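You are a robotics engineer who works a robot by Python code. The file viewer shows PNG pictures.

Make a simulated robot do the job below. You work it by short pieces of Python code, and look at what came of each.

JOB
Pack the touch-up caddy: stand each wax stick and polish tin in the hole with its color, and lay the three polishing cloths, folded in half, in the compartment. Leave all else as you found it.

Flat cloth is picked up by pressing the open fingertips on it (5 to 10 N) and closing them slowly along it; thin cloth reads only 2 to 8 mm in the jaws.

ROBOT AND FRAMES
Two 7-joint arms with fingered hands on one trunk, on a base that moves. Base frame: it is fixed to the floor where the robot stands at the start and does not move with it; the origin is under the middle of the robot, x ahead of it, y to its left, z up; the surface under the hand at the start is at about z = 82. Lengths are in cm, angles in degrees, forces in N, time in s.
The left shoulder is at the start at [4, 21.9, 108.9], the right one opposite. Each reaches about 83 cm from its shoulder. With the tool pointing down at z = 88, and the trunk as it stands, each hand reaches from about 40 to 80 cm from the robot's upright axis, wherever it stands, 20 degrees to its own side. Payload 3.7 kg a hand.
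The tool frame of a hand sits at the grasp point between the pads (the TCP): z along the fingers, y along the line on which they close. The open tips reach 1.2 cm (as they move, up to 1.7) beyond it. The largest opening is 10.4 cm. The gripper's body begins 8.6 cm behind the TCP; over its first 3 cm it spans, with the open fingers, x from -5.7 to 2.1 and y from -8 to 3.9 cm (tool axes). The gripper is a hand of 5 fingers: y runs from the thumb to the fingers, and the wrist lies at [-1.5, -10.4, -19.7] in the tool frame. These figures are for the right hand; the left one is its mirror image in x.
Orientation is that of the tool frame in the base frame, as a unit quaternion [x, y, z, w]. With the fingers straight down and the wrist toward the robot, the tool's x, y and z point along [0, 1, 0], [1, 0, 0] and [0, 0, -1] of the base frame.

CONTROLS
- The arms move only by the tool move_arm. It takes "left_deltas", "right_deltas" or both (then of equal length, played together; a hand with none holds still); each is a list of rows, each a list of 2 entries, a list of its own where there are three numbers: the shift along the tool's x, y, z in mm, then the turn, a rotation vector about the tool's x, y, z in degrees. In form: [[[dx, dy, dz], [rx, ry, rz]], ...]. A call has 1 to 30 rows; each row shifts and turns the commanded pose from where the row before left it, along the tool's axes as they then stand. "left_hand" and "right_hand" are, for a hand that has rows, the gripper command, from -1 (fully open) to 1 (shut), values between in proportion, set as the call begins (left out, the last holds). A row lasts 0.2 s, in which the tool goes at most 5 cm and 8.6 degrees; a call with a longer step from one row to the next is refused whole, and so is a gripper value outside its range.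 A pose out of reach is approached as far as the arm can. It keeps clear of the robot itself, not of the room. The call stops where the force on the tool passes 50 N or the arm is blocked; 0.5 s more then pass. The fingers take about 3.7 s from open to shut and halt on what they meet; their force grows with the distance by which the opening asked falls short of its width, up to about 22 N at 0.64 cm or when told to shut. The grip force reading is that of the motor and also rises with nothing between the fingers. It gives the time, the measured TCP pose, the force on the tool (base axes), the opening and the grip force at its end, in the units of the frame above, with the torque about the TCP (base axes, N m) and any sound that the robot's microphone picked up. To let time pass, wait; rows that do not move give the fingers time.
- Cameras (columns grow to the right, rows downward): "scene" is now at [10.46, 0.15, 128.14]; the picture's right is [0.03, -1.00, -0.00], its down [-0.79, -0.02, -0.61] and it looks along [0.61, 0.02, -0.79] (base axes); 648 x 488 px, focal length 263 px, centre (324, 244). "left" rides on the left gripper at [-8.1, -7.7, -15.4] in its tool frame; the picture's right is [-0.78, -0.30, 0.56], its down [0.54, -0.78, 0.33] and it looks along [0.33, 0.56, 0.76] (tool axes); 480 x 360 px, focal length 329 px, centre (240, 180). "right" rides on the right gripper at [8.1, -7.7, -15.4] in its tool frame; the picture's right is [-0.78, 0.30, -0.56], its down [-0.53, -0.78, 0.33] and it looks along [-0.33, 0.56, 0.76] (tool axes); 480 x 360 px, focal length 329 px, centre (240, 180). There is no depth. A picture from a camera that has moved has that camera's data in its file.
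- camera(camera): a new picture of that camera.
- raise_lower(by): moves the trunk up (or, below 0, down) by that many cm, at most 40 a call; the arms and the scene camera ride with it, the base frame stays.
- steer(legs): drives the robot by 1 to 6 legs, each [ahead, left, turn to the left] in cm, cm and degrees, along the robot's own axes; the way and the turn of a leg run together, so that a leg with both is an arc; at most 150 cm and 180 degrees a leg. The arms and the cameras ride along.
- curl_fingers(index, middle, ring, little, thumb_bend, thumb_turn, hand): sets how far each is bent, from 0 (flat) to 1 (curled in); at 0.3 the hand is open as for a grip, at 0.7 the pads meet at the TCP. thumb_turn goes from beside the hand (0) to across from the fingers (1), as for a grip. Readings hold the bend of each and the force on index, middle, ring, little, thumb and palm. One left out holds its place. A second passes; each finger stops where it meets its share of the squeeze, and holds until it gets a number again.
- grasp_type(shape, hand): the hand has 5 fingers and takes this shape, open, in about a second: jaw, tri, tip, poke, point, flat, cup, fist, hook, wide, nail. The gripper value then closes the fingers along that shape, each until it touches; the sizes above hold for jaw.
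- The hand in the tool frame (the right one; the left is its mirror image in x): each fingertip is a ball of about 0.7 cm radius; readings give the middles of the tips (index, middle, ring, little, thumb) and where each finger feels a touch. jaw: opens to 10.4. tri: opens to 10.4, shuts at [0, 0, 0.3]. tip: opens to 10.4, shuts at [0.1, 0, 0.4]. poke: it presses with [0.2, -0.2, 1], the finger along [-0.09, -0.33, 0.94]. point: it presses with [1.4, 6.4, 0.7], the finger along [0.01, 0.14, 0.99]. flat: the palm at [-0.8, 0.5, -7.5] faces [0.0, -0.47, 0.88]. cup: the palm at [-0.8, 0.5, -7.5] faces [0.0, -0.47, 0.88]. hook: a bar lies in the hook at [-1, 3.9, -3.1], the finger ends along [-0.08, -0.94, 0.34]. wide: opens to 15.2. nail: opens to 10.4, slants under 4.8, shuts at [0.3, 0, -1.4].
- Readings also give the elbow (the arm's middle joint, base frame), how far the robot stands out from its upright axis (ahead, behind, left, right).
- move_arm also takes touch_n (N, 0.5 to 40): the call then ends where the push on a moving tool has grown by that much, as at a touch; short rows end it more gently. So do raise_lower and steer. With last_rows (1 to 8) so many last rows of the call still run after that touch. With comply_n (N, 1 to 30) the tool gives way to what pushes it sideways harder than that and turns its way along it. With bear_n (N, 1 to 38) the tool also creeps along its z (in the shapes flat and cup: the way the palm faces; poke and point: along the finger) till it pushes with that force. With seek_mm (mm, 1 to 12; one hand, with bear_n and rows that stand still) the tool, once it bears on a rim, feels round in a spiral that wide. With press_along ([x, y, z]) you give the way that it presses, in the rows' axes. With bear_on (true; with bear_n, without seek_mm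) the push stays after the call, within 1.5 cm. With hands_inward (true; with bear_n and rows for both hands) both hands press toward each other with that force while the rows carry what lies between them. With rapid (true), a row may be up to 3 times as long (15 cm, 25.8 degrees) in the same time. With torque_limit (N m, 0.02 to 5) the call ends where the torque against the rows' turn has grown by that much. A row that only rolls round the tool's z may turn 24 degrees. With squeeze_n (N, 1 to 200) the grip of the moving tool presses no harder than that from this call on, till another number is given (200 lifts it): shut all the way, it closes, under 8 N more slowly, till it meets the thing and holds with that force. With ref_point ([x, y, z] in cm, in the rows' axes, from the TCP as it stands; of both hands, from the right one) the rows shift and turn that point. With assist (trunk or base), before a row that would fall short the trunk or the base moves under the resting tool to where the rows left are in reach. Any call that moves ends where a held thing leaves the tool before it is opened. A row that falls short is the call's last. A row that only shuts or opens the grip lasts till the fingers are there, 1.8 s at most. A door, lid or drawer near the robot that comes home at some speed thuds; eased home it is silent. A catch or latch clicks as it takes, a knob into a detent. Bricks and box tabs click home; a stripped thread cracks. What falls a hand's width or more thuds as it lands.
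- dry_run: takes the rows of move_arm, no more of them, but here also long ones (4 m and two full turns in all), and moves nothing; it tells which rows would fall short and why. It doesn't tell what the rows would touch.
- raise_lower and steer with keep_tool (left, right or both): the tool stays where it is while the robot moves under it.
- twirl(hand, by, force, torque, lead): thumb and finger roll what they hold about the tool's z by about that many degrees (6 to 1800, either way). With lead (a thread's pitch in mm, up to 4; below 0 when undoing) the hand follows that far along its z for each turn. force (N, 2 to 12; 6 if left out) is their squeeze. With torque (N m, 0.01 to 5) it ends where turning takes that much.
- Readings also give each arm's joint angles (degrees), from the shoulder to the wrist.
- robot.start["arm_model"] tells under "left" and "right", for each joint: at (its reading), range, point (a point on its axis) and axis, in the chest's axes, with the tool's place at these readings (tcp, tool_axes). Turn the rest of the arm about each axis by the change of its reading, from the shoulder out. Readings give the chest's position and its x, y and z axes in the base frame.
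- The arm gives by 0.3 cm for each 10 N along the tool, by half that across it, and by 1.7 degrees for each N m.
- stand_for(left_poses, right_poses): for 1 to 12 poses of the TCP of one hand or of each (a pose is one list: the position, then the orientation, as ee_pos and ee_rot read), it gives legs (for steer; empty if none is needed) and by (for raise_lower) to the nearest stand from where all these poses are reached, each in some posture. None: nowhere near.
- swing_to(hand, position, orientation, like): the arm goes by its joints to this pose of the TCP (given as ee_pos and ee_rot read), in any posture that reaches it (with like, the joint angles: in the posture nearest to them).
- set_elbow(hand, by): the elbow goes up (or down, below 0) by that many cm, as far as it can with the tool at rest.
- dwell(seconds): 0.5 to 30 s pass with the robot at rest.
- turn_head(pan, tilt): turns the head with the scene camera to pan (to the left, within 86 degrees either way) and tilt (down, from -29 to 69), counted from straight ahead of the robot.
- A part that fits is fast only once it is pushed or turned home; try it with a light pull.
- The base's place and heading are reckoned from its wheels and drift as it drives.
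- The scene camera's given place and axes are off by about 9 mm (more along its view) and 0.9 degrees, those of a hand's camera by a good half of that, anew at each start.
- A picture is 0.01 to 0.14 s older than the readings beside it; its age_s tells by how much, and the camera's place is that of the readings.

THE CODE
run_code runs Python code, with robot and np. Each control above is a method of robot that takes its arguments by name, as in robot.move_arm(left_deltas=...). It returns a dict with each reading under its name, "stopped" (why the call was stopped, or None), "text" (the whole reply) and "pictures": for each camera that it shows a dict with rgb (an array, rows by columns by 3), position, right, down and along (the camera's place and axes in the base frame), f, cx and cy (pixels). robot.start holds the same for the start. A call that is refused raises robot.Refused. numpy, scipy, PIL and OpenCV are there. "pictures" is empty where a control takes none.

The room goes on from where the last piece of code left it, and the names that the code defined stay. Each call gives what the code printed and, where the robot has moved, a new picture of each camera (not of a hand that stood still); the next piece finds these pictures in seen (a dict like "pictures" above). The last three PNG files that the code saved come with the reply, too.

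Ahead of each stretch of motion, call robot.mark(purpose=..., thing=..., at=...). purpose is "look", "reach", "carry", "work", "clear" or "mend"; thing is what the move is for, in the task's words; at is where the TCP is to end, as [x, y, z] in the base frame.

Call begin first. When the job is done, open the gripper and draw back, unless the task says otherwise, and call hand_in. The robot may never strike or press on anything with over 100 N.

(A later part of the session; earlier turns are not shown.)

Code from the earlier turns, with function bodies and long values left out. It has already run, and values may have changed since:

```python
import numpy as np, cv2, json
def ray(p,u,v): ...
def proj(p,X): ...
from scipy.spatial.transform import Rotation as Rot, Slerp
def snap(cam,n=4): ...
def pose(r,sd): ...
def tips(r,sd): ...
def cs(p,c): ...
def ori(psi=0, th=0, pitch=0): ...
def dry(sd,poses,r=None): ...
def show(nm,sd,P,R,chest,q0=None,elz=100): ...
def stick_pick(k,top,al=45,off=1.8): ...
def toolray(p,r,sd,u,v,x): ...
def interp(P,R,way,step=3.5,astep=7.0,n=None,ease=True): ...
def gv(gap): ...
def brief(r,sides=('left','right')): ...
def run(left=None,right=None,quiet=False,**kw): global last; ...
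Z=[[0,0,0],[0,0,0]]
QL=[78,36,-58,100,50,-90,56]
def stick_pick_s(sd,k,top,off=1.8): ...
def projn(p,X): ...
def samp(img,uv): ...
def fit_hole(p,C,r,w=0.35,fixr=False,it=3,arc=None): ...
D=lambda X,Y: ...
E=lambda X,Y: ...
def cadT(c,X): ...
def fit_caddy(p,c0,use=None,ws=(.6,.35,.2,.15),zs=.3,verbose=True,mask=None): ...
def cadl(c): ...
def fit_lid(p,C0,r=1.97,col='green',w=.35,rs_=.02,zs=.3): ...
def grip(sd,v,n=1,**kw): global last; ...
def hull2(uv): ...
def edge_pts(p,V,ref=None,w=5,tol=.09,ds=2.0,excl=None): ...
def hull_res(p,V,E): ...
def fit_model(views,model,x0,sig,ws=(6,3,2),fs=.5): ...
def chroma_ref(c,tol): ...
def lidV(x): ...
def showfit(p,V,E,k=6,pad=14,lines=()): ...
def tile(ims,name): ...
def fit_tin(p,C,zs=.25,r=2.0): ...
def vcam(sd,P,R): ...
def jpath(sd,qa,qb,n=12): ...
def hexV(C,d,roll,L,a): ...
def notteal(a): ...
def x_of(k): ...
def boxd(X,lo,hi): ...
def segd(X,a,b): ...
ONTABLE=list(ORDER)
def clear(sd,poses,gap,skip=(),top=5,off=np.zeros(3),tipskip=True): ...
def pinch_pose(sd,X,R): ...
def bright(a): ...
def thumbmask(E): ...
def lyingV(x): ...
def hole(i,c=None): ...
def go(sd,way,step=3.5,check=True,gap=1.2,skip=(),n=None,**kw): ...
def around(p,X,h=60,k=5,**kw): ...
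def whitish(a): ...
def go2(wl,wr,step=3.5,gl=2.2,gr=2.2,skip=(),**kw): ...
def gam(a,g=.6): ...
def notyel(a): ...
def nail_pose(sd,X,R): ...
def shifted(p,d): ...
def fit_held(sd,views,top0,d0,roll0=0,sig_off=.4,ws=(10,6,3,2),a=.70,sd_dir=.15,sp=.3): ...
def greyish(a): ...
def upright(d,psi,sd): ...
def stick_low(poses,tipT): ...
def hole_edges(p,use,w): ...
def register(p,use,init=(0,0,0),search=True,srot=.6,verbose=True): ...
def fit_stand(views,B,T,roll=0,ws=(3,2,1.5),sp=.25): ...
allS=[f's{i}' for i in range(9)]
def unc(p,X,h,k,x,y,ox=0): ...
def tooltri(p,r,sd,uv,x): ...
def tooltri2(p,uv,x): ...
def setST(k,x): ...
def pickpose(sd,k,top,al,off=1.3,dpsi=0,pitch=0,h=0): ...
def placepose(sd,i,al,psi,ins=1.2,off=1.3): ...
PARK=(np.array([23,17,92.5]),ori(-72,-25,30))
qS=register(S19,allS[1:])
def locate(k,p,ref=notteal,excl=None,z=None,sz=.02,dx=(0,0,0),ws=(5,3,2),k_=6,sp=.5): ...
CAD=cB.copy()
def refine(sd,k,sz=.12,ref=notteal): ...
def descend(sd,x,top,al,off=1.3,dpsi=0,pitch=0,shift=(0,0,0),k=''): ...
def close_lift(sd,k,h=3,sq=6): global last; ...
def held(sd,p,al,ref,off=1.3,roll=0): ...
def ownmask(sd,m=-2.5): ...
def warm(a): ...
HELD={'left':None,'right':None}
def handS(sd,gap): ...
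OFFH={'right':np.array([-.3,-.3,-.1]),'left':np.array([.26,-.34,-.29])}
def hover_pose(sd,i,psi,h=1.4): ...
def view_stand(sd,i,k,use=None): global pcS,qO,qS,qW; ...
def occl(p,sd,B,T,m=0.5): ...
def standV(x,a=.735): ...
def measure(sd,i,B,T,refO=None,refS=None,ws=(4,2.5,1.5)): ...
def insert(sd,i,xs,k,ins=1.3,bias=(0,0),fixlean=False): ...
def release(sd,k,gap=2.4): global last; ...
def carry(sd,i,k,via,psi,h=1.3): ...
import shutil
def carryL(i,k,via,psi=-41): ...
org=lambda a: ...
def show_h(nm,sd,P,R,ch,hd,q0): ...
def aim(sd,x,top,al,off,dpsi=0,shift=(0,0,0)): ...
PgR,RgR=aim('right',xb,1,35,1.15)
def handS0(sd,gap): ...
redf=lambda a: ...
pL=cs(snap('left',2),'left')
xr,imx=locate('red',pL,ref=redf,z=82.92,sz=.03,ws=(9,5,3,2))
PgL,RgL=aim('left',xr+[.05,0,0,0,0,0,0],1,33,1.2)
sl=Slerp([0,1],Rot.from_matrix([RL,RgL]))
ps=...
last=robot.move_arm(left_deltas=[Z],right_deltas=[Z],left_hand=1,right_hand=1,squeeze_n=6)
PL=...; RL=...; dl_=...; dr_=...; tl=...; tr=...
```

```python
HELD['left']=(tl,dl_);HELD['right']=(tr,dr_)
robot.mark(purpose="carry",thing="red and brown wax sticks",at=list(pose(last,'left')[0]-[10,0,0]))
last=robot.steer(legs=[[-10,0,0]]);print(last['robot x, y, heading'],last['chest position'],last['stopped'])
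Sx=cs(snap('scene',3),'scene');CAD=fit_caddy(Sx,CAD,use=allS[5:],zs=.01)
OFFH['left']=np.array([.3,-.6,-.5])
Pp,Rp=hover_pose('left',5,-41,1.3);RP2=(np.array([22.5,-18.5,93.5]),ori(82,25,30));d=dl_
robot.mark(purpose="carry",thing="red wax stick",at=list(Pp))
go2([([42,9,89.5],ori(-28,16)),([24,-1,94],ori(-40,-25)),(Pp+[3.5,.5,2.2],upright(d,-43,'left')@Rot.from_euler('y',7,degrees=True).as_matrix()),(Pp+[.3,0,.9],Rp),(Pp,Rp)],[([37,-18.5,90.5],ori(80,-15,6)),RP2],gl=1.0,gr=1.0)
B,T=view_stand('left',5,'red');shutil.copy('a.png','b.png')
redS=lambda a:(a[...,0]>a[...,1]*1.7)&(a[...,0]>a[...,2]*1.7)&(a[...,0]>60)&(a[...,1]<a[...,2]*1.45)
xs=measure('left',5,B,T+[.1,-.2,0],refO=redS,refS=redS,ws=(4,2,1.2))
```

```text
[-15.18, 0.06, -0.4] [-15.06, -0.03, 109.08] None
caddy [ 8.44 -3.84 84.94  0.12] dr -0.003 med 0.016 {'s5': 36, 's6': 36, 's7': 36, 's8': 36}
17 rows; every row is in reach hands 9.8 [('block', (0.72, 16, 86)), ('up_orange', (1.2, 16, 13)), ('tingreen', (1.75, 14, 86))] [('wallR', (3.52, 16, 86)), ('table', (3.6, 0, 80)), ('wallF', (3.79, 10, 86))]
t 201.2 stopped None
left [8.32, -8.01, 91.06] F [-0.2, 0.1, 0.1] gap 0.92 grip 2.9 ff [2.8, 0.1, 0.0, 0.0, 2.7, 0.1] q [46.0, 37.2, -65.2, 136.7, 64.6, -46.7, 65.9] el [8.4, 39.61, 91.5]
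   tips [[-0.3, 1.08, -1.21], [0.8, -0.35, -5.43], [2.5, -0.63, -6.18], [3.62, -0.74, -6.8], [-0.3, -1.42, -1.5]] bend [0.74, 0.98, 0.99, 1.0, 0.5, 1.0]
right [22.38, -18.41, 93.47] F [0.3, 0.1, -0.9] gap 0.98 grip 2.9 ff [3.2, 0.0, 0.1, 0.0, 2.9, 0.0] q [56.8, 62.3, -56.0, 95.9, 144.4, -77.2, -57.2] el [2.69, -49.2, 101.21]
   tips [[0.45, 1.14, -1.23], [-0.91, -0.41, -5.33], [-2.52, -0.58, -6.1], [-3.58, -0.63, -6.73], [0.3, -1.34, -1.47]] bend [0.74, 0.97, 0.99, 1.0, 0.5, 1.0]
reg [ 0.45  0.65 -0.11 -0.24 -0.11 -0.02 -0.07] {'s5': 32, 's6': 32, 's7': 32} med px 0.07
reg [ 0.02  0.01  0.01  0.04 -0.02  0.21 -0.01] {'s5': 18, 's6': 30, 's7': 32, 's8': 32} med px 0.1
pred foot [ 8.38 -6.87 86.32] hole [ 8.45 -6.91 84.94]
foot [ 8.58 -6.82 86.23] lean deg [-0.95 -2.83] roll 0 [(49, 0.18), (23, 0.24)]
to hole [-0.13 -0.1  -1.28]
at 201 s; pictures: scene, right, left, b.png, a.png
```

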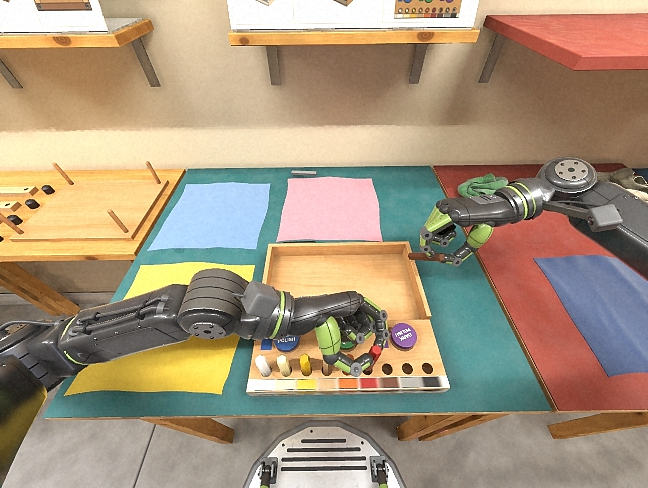

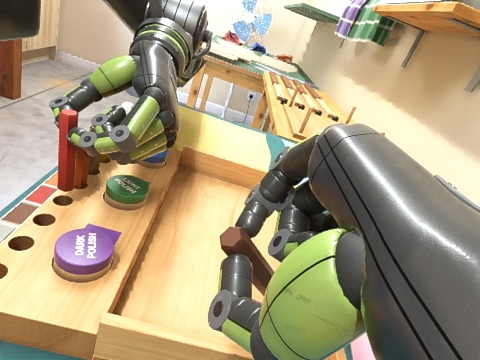

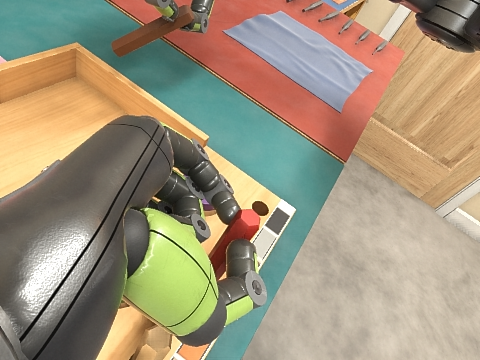

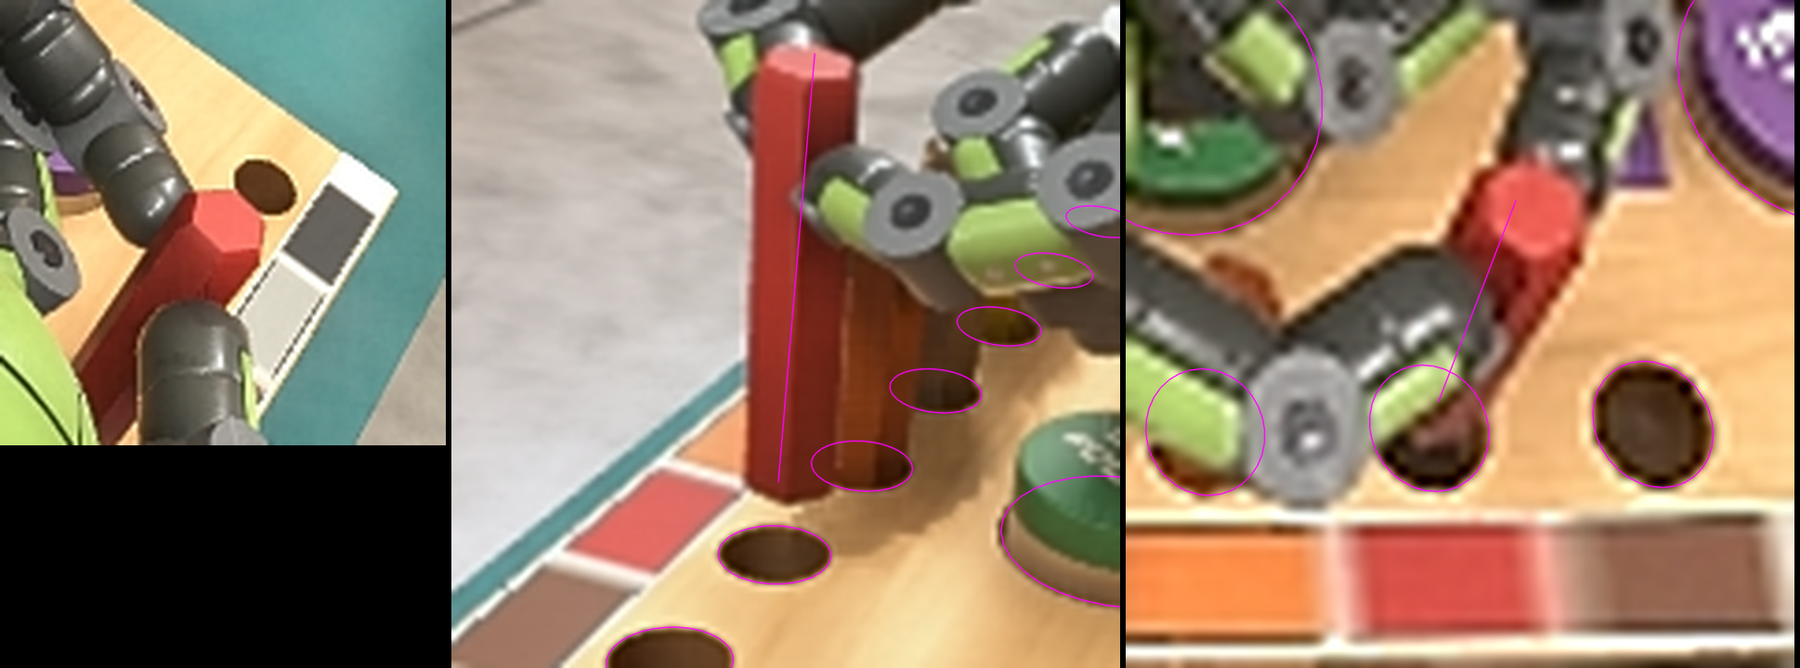

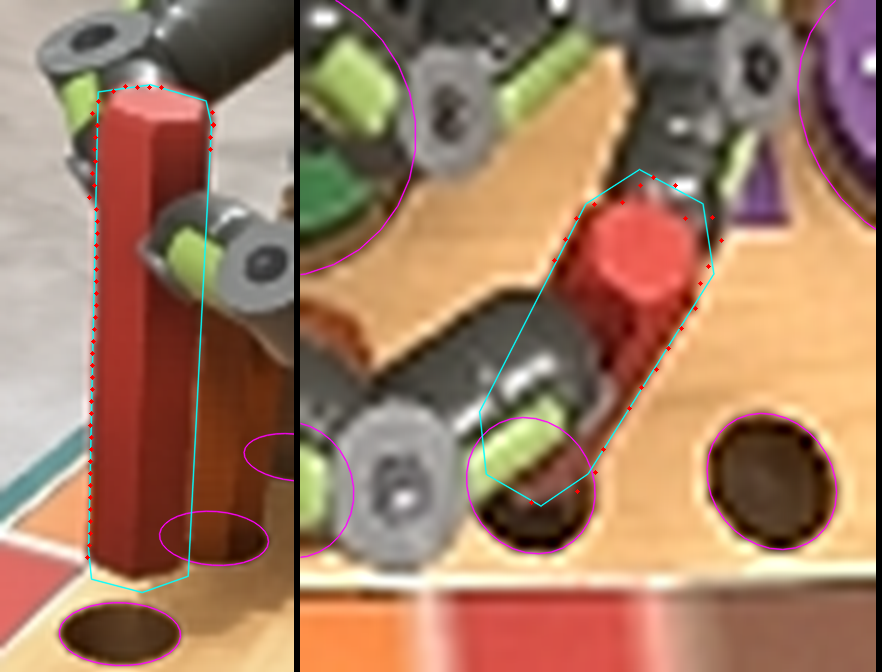

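```python
import inspect
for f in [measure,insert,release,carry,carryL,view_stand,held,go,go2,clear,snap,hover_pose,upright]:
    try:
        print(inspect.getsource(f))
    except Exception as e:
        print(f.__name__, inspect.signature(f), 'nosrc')
print(brief(last) if True else '')
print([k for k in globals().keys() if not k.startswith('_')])
```

```text
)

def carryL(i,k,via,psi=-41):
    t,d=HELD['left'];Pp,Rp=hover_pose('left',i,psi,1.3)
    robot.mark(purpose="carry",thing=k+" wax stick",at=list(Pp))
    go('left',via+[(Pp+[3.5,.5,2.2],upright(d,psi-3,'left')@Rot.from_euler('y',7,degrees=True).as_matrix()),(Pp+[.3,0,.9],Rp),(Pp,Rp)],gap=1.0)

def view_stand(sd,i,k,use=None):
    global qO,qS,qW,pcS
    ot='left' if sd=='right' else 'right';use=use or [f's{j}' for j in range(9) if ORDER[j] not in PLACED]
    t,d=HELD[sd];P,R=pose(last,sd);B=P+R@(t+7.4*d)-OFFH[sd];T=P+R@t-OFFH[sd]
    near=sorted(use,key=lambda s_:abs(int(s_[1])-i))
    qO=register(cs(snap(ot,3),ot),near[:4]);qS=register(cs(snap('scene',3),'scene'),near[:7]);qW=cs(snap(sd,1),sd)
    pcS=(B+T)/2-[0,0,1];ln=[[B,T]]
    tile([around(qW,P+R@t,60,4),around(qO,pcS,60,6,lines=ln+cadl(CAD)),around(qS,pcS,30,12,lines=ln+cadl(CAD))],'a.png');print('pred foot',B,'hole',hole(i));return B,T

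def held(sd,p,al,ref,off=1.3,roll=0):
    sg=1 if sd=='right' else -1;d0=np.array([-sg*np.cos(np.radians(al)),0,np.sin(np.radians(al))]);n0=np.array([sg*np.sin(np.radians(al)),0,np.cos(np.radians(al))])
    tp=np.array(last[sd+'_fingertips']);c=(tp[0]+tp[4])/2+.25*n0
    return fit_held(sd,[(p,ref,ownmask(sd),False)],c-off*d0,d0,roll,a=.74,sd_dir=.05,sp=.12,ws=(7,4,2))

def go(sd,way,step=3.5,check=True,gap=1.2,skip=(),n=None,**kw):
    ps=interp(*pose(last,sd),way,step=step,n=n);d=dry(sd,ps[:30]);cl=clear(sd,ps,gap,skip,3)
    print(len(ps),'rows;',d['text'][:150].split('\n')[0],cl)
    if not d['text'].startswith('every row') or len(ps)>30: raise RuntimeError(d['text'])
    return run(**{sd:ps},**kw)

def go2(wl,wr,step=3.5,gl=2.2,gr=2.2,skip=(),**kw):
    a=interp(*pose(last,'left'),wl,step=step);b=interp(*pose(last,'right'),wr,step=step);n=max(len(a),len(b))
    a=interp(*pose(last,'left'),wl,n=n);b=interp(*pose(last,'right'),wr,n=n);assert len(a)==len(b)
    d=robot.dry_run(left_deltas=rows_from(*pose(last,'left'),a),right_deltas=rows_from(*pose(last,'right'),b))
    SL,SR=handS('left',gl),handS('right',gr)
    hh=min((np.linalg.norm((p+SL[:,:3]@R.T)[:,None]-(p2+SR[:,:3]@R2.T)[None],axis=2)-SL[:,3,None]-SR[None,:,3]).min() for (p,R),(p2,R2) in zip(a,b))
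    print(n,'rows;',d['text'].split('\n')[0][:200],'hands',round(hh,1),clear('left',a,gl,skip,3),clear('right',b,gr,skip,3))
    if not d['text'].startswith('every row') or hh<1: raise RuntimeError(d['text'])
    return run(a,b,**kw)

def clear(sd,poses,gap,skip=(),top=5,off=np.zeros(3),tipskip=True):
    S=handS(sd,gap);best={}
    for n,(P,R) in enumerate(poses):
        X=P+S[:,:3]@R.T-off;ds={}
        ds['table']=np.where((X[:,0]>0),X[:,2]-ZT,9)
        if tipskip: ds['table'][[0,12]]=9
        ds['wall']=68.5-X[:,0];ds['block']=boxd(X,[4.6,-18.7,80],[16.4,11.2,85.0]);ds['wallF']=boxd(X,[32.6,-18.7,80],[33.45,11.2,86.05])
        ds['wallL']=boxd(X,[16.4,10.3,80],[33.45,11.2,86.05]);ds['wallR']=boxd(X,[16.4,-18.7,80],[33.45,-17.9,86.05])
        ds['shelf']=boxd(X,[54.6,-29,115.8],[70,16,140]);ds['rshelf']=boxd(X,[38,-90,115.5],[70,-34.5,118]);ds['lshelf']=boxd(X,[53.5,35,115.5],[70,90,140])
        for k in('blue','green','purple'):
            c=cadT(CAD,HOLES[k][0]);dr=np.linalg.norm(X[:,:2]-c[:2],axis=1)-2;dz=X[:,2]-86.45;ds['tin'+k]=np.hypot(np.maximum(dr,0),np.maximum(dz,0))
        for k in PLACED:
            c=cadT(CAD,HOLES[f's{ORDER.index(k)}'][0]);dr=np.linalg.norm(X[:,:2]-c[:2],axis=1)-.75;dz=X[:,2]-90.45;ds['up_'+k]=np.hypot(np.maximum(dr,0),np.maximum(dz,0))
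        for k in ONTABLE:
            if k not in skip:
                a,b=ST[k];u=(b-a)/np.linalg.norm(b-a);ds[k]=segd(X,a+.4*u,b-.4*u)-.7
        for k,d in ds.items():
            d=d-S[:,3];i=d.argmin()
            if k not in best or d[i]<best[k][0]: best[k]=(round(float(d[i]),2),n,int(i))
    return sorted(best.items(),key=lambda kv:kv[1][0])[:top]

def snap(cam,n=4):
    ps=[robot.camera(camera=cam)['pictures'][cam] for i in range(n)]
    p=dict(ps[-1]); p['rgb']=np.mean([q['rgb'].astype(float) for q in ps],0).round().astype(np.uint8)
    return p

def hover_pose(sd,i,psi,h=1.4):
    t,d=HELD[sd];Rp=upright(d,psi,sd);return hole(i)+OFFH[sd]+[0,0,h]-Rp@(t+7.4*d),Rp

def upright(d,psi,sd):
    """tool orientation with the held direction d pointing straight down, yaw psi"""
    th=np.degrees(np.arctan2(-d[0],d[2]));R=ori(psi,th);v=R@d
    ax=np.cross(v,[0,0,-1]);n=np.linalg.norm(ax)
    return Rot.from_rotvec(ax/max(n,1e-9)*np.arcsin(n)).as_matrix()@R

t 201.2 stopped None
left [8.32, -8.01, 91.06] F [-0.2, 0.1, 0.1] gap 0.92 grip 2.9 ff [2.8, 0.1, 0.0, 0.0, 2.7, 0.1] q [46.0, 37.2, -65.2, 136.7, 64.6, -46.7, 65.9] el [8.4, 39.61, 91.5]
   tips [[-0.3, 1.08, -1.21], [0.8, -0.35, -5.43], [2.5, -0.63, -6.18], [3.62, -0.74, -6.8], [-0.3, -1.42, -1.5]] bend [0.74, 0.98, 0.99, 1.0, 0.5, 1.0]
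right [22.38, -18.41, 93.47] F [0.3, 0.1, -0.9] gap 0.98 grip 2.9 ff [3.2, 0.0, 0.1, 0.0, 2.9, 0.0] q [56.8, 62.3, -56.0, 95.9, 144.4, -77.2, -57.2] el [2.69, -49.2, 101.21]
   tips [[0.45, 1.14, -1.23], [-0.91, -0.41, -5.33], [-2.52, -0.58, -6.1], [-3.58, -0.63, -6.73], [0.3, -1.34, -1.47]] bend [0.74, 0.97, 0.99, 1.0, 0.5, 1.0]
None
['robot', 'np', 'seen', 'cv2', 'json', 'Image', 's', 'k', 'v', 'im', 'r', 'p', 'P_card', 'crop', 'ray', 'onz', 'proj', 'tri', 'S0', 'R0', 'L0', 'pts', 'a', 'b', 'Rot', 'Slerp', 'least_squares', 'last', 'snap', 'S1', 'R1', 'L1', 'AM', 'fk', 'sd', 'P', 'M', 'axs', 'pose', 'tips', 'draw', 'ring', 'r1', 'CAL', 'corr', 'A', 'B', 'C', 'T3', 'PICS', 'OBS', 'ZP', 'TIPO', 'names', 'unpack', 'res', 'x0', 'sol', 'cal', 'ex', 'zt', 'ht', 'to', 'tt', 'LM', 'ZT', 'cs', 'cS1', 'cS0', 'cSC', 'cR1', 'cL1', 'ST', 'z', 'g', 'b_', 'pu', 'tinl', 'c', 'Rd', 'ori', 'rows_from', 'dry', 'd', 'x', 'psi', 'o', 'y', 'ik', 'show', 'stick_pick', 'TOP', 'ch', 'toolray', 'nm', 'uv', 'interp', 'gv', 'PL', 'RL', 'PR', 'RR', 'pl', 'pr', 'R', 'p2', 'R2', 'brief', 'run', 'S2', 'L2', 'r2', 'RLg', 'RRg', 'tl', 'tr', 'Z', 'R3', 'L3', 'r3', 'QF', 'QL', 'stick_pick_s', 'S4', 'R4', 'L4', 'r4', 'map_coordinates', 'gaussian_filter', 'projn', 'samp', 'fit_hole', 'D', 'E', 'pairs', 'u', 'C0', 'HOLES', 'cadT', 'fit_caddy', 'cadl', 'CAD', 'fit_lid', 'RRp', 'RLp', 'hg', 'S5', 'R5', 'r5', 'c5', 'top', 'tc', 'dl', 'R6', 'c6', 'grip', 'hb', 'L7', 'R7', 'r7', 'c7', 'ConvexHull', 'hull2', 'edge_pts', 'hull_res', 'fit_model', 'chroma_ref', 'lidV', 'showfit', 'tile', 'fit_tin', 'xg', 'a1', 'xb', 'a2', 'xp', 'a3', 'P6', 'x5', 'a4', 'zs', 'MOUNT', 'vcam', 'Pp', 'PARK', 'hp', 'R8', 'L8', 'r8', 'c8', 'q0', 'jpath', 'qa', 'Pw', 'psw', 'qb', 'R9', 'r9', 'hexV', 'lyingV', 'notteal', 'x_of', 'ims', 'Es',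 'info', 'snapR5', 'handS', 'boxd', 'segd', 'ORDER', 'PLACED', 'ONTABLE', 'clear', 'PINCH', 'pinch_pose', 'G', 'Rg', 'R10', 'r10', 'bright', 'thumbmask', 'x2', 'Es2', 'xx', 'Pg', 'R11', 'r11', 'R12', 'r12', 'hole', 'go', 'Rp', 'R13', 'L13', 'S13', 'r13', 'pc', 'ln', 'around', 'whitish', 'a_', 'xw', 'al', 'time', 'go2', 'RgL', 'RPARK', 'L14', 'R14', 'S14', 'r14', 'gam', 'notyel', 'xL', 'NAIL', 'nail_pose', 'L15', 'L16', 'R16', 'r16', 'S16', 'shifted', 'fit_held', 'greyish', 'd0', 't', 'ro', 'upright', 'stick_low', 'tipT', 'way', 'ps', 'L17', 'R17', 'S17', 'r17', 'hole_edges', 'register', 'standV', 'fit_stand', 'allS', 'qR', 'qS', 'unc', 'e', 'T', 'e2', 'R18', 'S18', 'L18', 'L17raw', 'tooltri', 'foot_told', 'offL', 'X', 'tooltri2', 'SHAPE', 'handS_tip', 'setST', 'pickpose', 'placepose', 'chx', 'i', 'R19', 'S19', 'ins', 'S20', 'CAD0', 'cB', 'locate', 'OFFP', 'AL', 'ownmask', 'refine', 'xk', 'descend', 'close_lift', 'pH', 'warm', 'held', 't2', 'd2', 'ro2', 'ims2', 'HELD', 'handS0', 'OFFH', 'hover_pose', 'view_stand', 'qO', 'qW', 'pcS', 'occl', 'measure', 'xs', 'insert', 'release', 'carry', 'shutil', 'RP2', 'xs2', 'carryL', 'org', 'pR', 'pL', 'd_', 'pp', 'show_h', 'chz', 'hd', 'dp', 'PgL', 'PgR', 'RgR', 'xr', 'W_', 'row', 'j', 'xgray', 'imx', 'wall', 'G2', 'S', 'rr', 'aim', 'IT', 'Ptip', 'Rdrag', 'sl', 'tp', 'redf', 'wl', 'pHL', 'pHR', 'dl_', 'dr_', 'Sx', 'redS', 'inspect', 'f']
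at 201 s; pictures: none, as the robot has not moved
```

```python
B,T=view_stand('left',5,'red')
```

```text
reg [ 0.45  0.64 -0.1  -0.24 -0.08 -0.01 -0.09] {'s5': 32, 's6': 32, 's7': 28} med px 0.07
reg [ 0.02  0.01  0.01  0.03 -0.02  0.2  -0.02] {'s5': 18, 's6': 30, 's7': 32, 's8': 32} med px 0.1
pred foot [ 8.38 -6.87 86.32] hole [ 8.45 -6.91 84.94]
at 201 s; pictures: a.png
```

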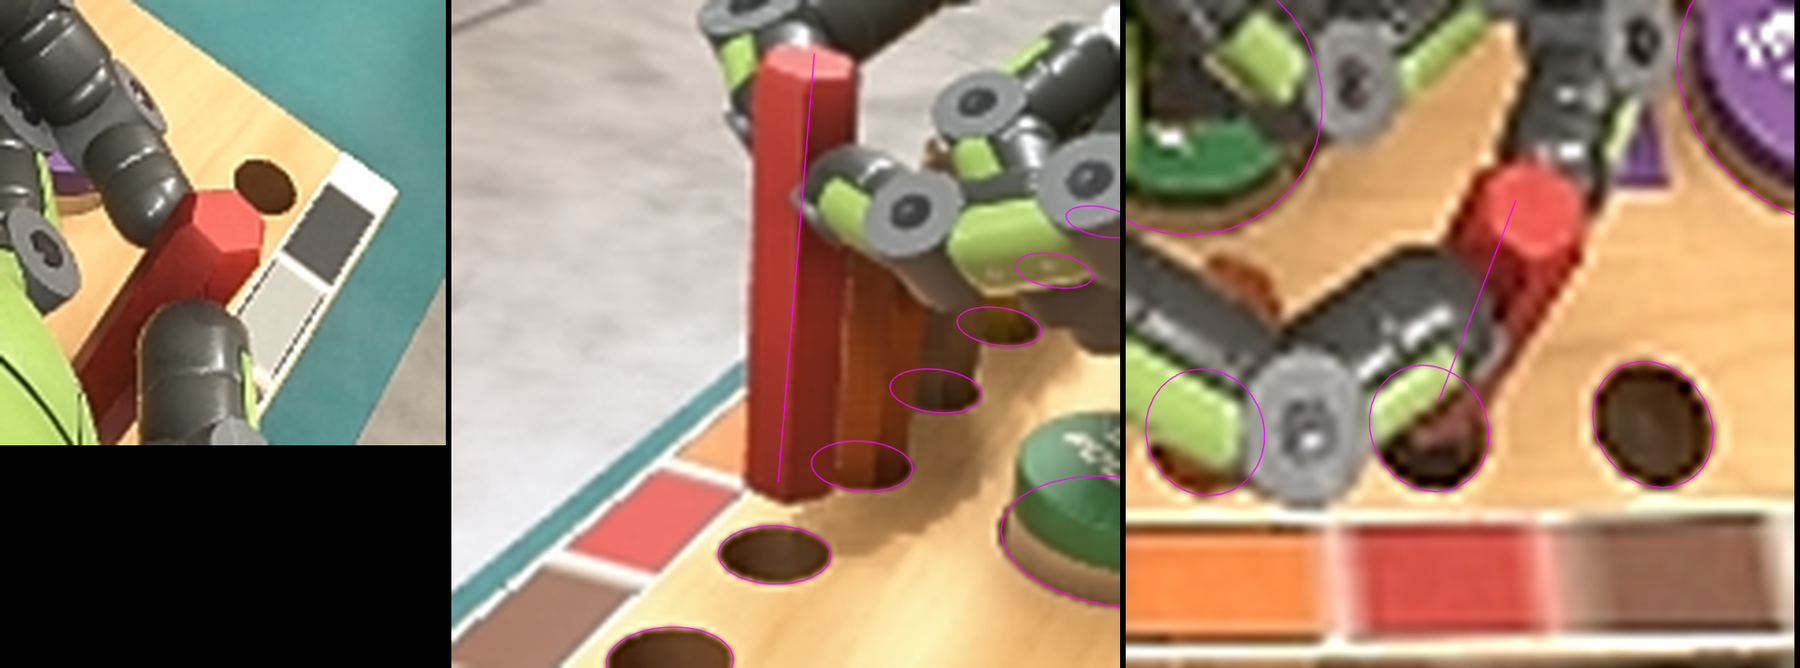

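```python
xs=measure('left',5,B+[.1,0,.05],T+[-.1,-.25,.05],None,None,ws=(3,2,1.5));print(xs)
shutil.copy('a.png','b.png')
c=np.array([8.45,-6.9,88.3])
im=around(qO,c,52,9)
tile([im,around(qS,c,24,18)],'a.png')
print(proj(qO,c),proj(qS,c))
```

```text
foot [ 8.48 -6.68 86.33] lean deg [ 0.28 -4.72] roll -6 [(85, 0.2), (31, 0.33)]
to hole [-0.03 -0.24 -1.38]
[ 8.48 -6.68 86.33  0.   -0.08 -6.12]
[ 65.78 169.14] [369.82 362.34]
at 201 s; pictures: b.png, a.png
```

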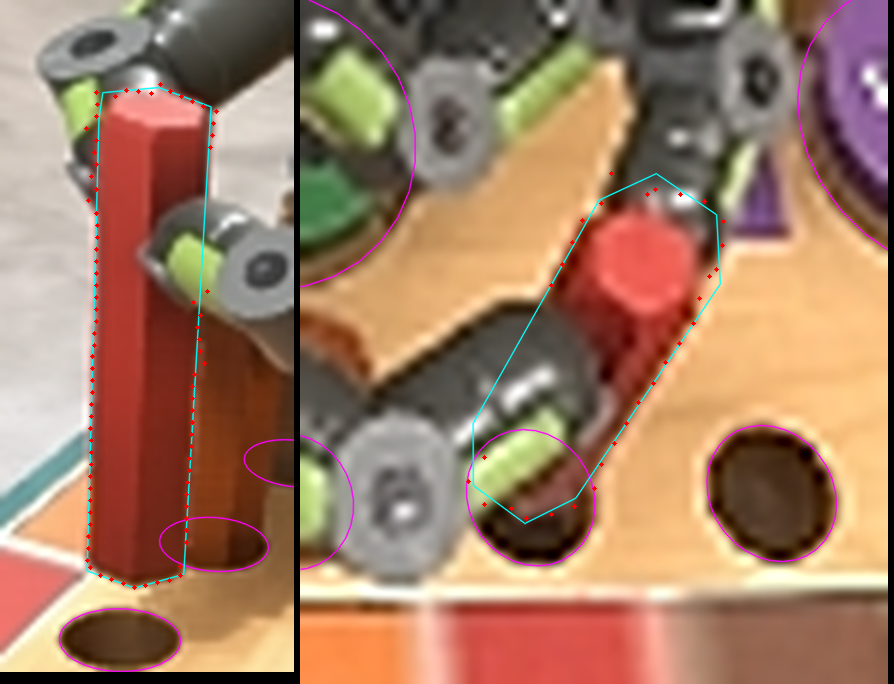

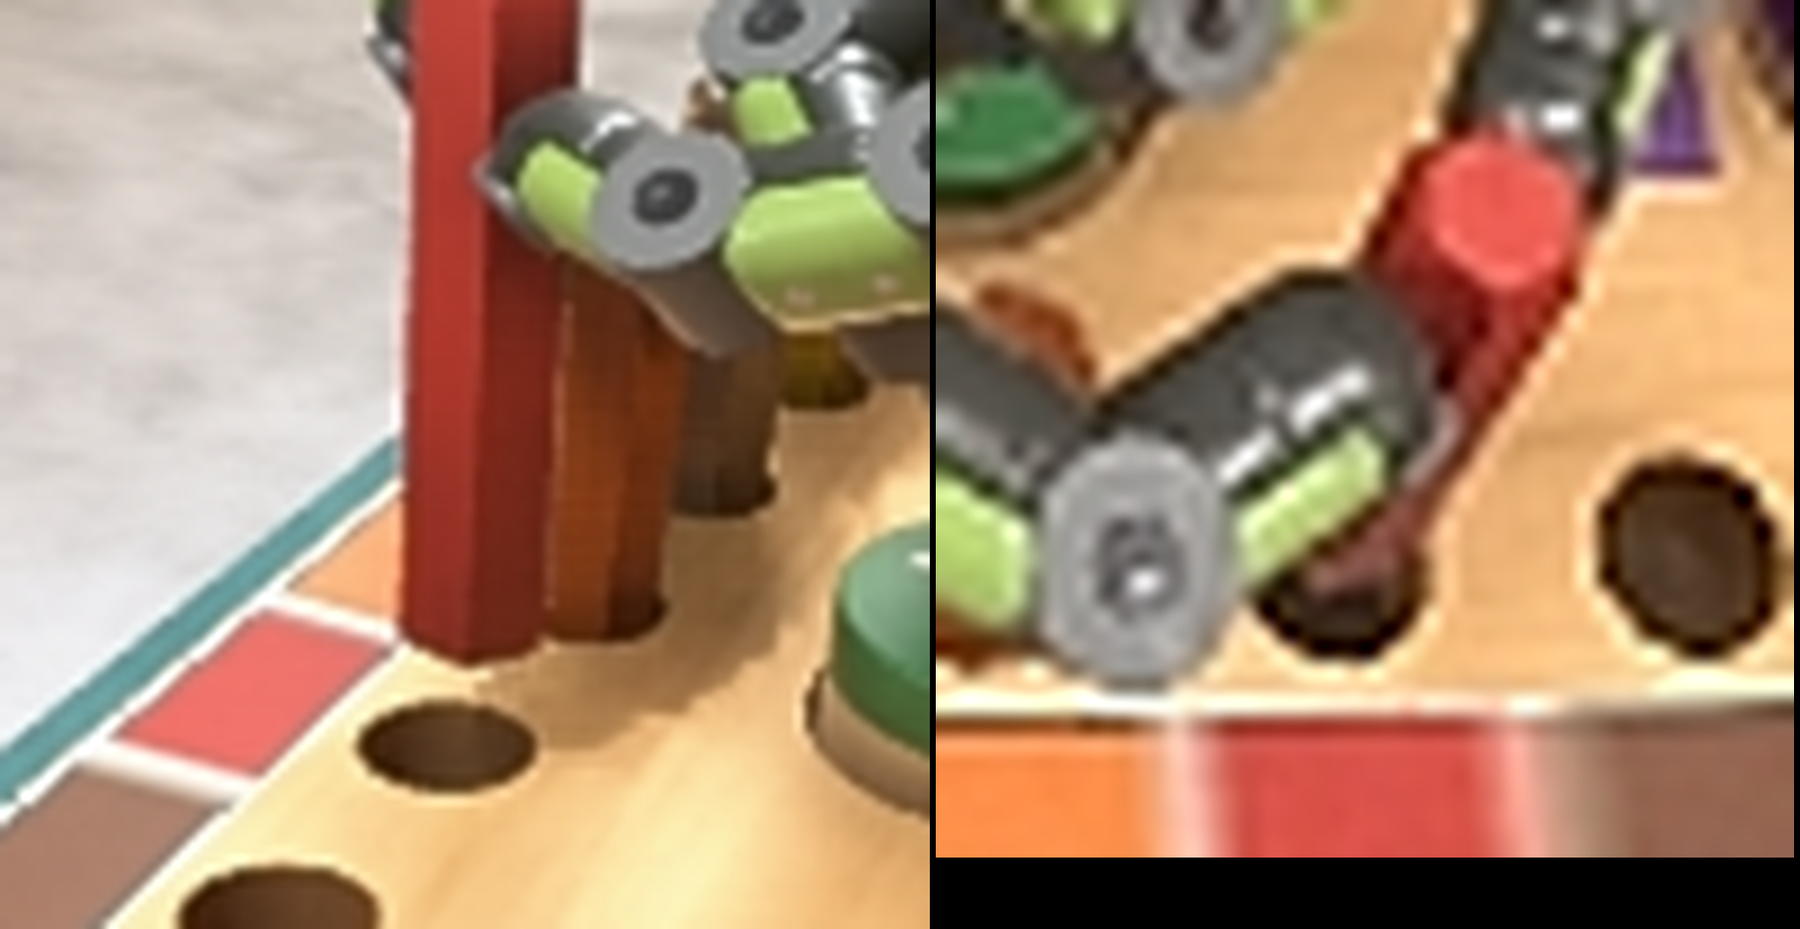

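```python
c=np.array([8.45,-6.9,88.3]);uS,vS=proj(qS,c).astype(int)
topS=(uS-24+(1500-936)/18-.5, vS-24+205/18-.5)
o,dv=ray(qS,*topS)
for z in(93.5,93.7,93.9): print(o+dv*(z-o[2])/dv[2])
ims=[]
for xs_ in([8.48,-6.8,86.35,-.008,-.045,-6],[8.48,-6.9,86.4,-.008,-.03,-6]):
    V=standV(np.array(xs_))
    ims+= [showfit(qO,V,np.zeros((0,2)),k=6),showfit(qS,V,np.zeros((0,2)),k=14)]
tile(ims,'a.png')
```

```text
[ 8.5  -7.04 93.5 ]
[ 8.43 -7.   93.7 ]
[ 8.36 -6.97 93.9 ]
at 201 s; pictures: a.png
```

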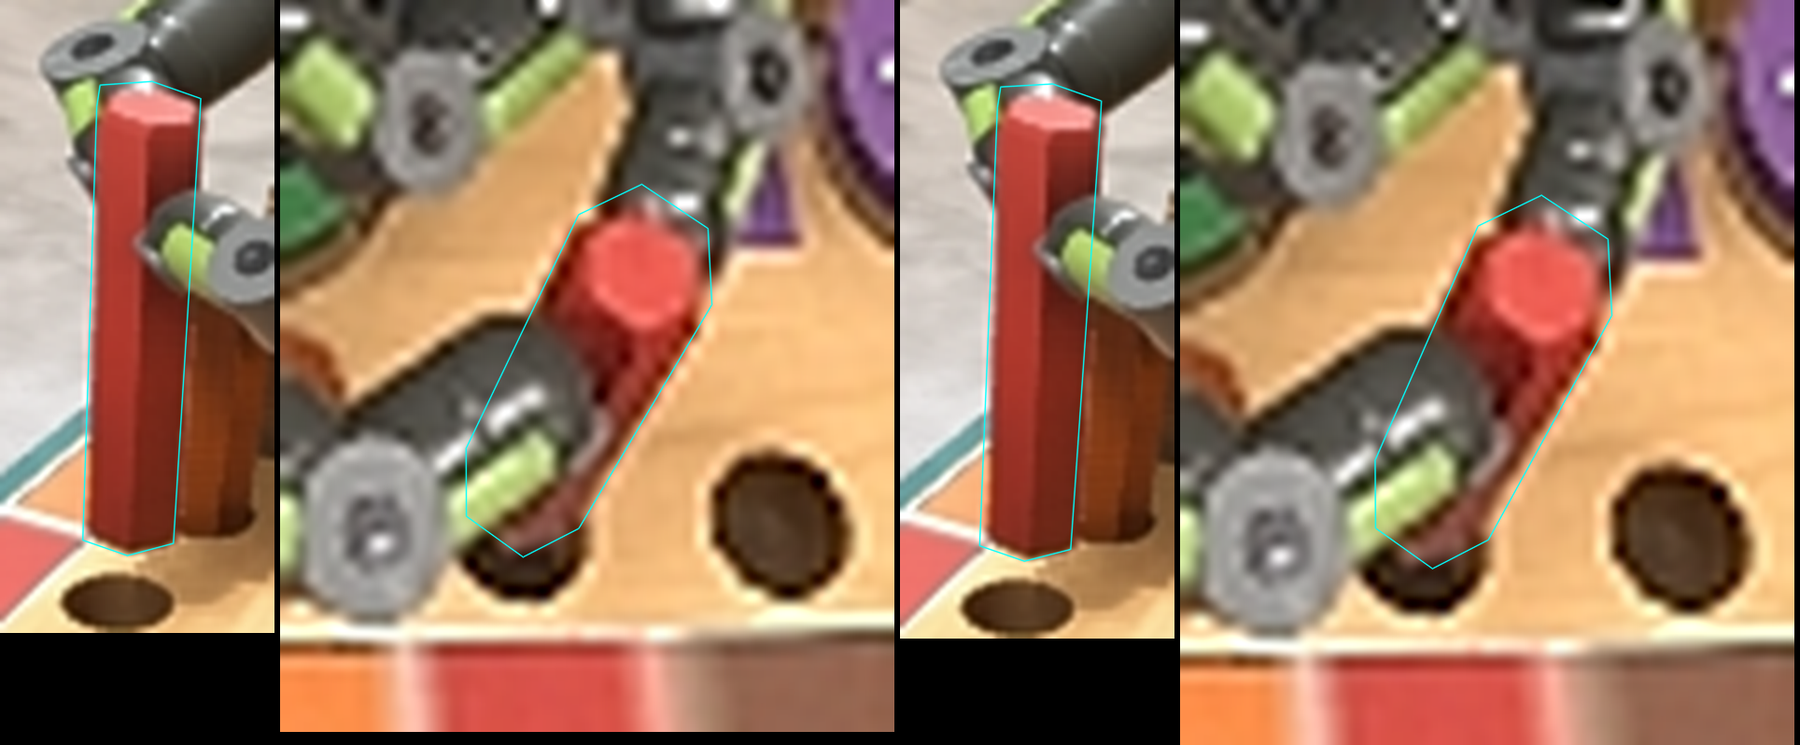

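```python
xs=np.array([8.5,-6.79,86.36,-.008,-.04,-6]);insert('left',5,xs,'red',ins=1.0)
```

```text
[('up_orange', (-0.04, 8, 30)), ('up_tan', (0.37, 8, 19)), ('tingreen', (1.04, 8, 48)), ('up_yellow', (1.89, 8, 21))]
t 203.4 stopped None
left [8.25, -8.13, 88.56] F [-0.2, 0.0, 0.1] gap 0.92 grip 2.6 ff [2.9, 0.1, 0.0, 0.0, 2.7, 0.1] q [42.9, 37.7, -67.3, 134.7, 62.7, -44.0, 62.5] el [7.29, 39.8, 90.51]
   tips [[-0.3, 1.08, -1.21], [0.8, -0.35, -5.43], [2.5, -0.63, -6.18], [3.62, -0.74, -6.8], [-0.3, -1.42, -1.5]] bend [0.74, 0.98, 0.99, 1.0, 0.5, 1.0]
went down 2.5 of 2.42
at 203 s; pictures: scene, left, a.png
```

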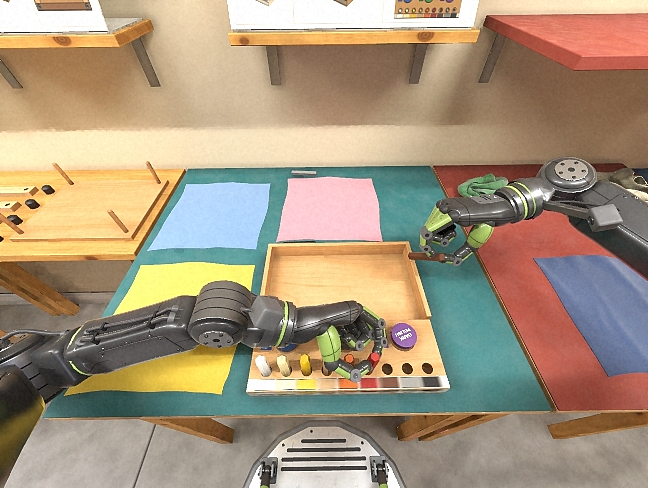

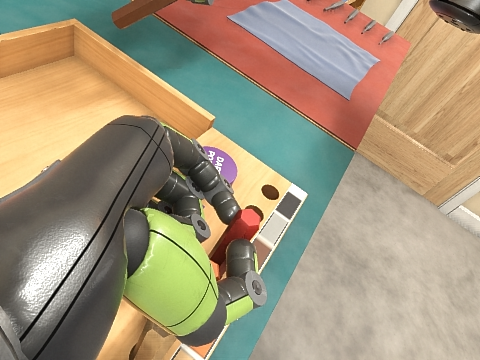

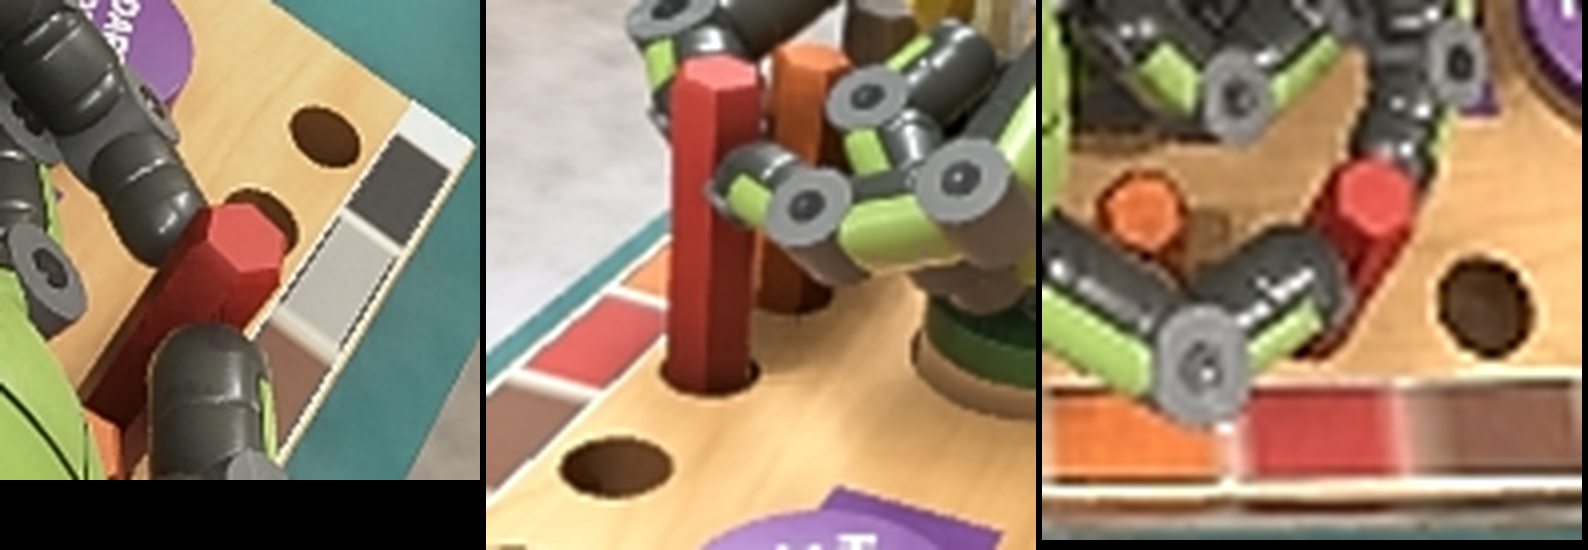

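```python
release('left','red',gap=2.2)
print(PARK)
for Pv,o_ in(((22,6,93),(-72,-25,30)),((22,4,93.5),(-82,-25,30)),((23,8,93),(-78,-25,30))):
    R_=ori(*o_);vc=vcam('left',np.array(Pv),R_);print(Pv,vc['position'],[proj(vc,hole(i)).round() for i in(6,7,8)],proj(vc,hole(6)+[0,0,9]).round())
    show('v','left',np.array(Pv),R_,np.array(last['chest_pos']) if 'chest_pos' in last else None,np.array(last['left_joints']) if 'left_joints' in last else QL) if False else None
print([k for k in last.keys()])
tile([around(cs(snap('right',2),'right'),hole(5)+[0,0,2],55,5)],'a.png')
```

```text
open 2.18 [0.0, 0.1, 0.1, 0.0, 0.0, 0.1]
(array([23. , 17. , 92.5]), array([[ 0.93,  0.27, -0.26],
       [ 0.08, -0.82, -0.56],
       [-0.37,  0.5 , -0.78]]))
(22, 6, 93) [ 16.62  20.6  104.3 ] [array([417., 174.]), array([407., 160.]), array([399., 148.])] [411.  86.]
(22, 4, 93.5) [ 19.24  19.31 104.8 ] [array([389., 183.]), array([377., 170.]), array([366., 159.])] [379.  99.]
(23, 8, 93) [ 19.18  23.08 104.3 ] [array([397., 161.]), array([387., 150.]), array([378., 140.])] [389.  80.]
['stopped', 'text', 'clock', 'left_ee_pos', 'left_ee_rot', 'left_contact_force', 'left_mean force', 'left_ft_torque', 'left_finger_gap', 'left_finger_force', 'left_shape', 'left_bend', 'left_finger forces', 'left_fingertips', 'left_joint angles', 'left_elbow', 'right_ee_pos', 'right_ee_rot', 'right_contact_force', 'right_mean force', 'right_ft_torque', 'right_finger_gap', 'right_finger_force', 'right_shape', 'right_bend', 'right_finger forces', 'right_fingertips', 'right_touch', 'right_joint angles', 'right_elbow', "left joints allow a turn about the tool's z of", 'trunk travel left (down, up)', 'robot x, y, heading', 'stands out', 'chest position', 'chest axes', 'head pan, tilt', 'pictures']
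at 206 s; pictures: scene, left, a.png
```

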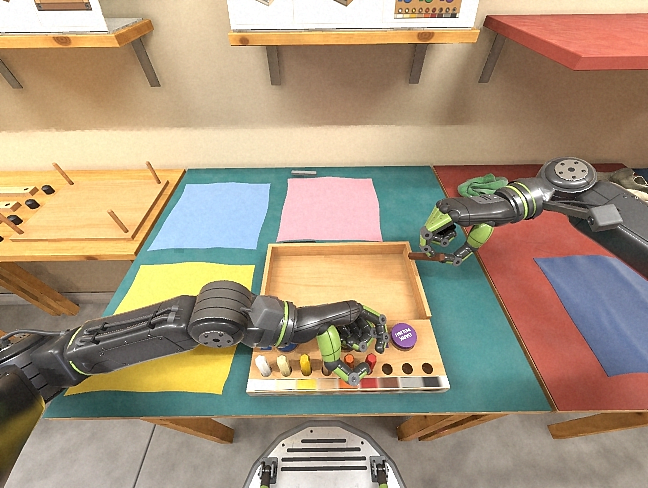

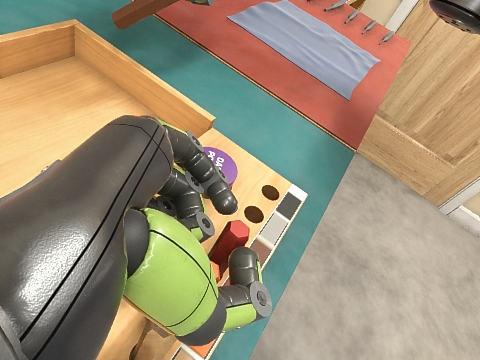

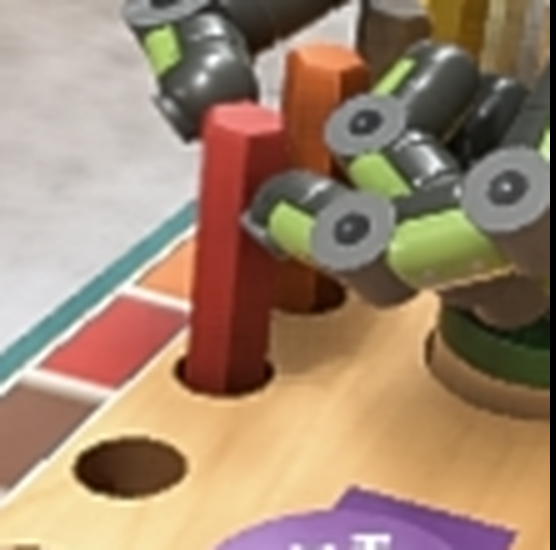

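```python
P,R=pose(last,'left')
for Pv,o_ in(((23,3,93.5),(-90,-25,30)),((24,2,94),(-95,-15,30)),((25,3,94),(-88,-10,30))):
    R_=ori(*o_);vc=vcam('left',np.array(Pv),R_);print(Pv,vc['position'],[proj(vc,hole(i)).round() for i in(5,6,7,8)],proj(vc,hole(6)+[0,0,9]).round())
    ps=interp(P,R,[(P+[0,0,2],R),(P+[.5,0,4],R),(P+[7,4,6],Slerp([0,1],Rot.from_matrix([R,R_]))(.45).as_matrix()),(np.array(Pv,float),R_)]);d=dry('left',ps[:30]);print(len(ps),d['text'][:300],clear('left',ps,2.2,(),3,off=OFFH['left']))
for psi in(38,42,46):
    Pp,Rp=hover_pose('right',6,psi,1.3);hs=HELD['right'];HELD['right']=None;print(psi,Pp,clear('right',[(Pp-[0,0,2.6],Rp)],2.4,(),4,off=OFFH['right']));HELD['right']=hs
```

```text
(23, 3, 93.5) [ 22.4   18.55 104.8 ] [array([393., 195.]), array([376., 181.]), array([362., 170.]), array([349., 160.])] [365. 100.]
11 every row is in reach
left fingertips at the last pose, as now bent (base frame): [[23.3, 2.0, 95.6], [25.8, 5.3, 96.7], [27.6, 5.6, 96.7], [28.9, 5.8, 96.6], [23.3, 5.4, 93.9]] [('up_orange', (1.03, 0, 41)), ('up_red', (1.17, 0, 0)), ('up_tan', (2.08, 0, 41))]
(24, 2, 94) [ 21.71  17.62 104.97] [array([420., 175.]), array([400., 163.]), array([383., 152.]), array([368., 144.])] [377.  80.]
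12 every row is in reach
left fingertips at the last pose, as now bent (base frame): [[24.0, 1.0, 96.2], [26.3, 4.3, 97.6], [28.1, 4.6, 97.9], [29.4, 4.8, 98.0], [24.3, 4.4, 94.4]] [('up_orange', (1.03, 0, 41)), ('up_red', (1.17, 0, 0)), ('up_tan', (2.08, 0, 41))]
(25, 3, 94) [ 19.35  17.98 104.64] [array([465., 154.]), array([445., 141.]), array([427., 129.]), array([413., 119.])] [418.  51.]
12 every row is in reach
left fingertips at the last pose, as now bent (base frame): [[25.0, 2.0, 96.2], [26.6, 5.6, 97.8], [28.3, 6.3, 98.2], [29.6, 6.7, 98.4], [24.9, 5.4, 94.5]] [('up_orange', (1.01, 0, 41)), ('up_red', (1.13, 0, 0)), ('up_tan', (2.07, 0, 41))]
38 [ 7.82 -9.63 91.37] [('tinpurple', (0.75, 0, 48)), ('up_red', (1.1, 0, 0)), ('block', (2.2, 0, 48)), ('wallR', (3.11, 0, 66))]
42 [ 7.76 -9.65 91.37] [('tinpurple', (0.75, 0, 48)), ('up_red', (0.94, 0, 0)), ('block', (2.2, 0, 48)), ('wallR', (3.19, 0, 67))]
46 [ 7.71 -9.67 91.37] [('tinpurple', (0.75, 0, 48)), ('up_red', (0.78, 0, 0)), ('block', (2.2, 0, 48)), ('wallR', (3.27, 0, 67))]
at 206 s; pictures: scene
```

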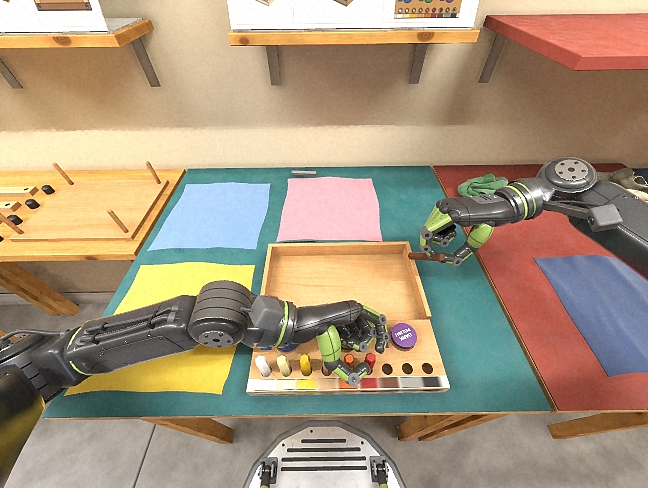

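```python
P,R=pose(last,'left');VL=(np.array([23,3,93.5]),ori(-90,-25,30))
robot.mark(purpose="clear",thing="red wax stick",at=list(VL[0]))
go('left',[(P+[0,0,2],R),(P+[.5,0,4],R),(P+[7,4,6],Slerp([0,1],Rot.from_matrix([R,VL[1]]))(.45).as_matrix()),VL],gap=2.2)
P,R=pose(last,'right');Pp,Rp=hover_pose('right',6,40,1.3)
via=[(np.array([15.5,-16.5,95.]),Slerp([0,1],Rot.from_matrix([R,Rp]))(.5).as_matrix())]
way=via+[(Pp+[1.5,-3,2],upright(HELD['right'][1],44,'right')@Rot.from_euler('y',-8,degrees=True).as_matrix()),(Pp,Rp)]
ps=interp(P,R,way);print(len(ps),dry('right',ps[:30])['text'][:200],clear('right',ps,1.0,(),4,off=OFFH['right']))
```

```text
11 rows; every row is in reach [('up_red', (0.47, 0, 12)), ('up_orange', (0.97, 0, 13)), ('up_tan', (1.81, 0, 19))]
t 208.8 stopped None
left [23.03, 3.04, 93.58] F [-0.3, 0.0, 0.3] gap 2.21 grip 0.1 ff [0.1, 0.1, 0.0, 0.0, 0.0, 0.1] q [53.1, 34.7, -46.3, 95.2, 124.2, -76.7, -40.3] el [11.21, 38.69, 94.09]
   tips [[-0.25, 1.91, -1.27], [0.98, -0.43, -4.72], [2.48, -0.69, -5.59], [3.75, -0.88, -6.2], [-0.3, -1.87, -1.46]] bend [0.71, 0.93, 0.95, 0.97, 0.5, 1.0]
10 every row is in reach
right fingertips at the last pose, as now bent (base frame): [[9.2, -9.7, 92.4], [10.7, -13.8, 93.6], [11.5, -15.1, 92.5], [12.1, -15.9, 91.8], [7.4, -11.4, 92.5]] [('block', (1.22, 9, 86)), ('up_red', (1.6, 9, 83)), ('tinpurple', (1.99, 8, 86)), ('table', (4.07, 9, 86))]
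at 209 s; pictures: scene, left
```

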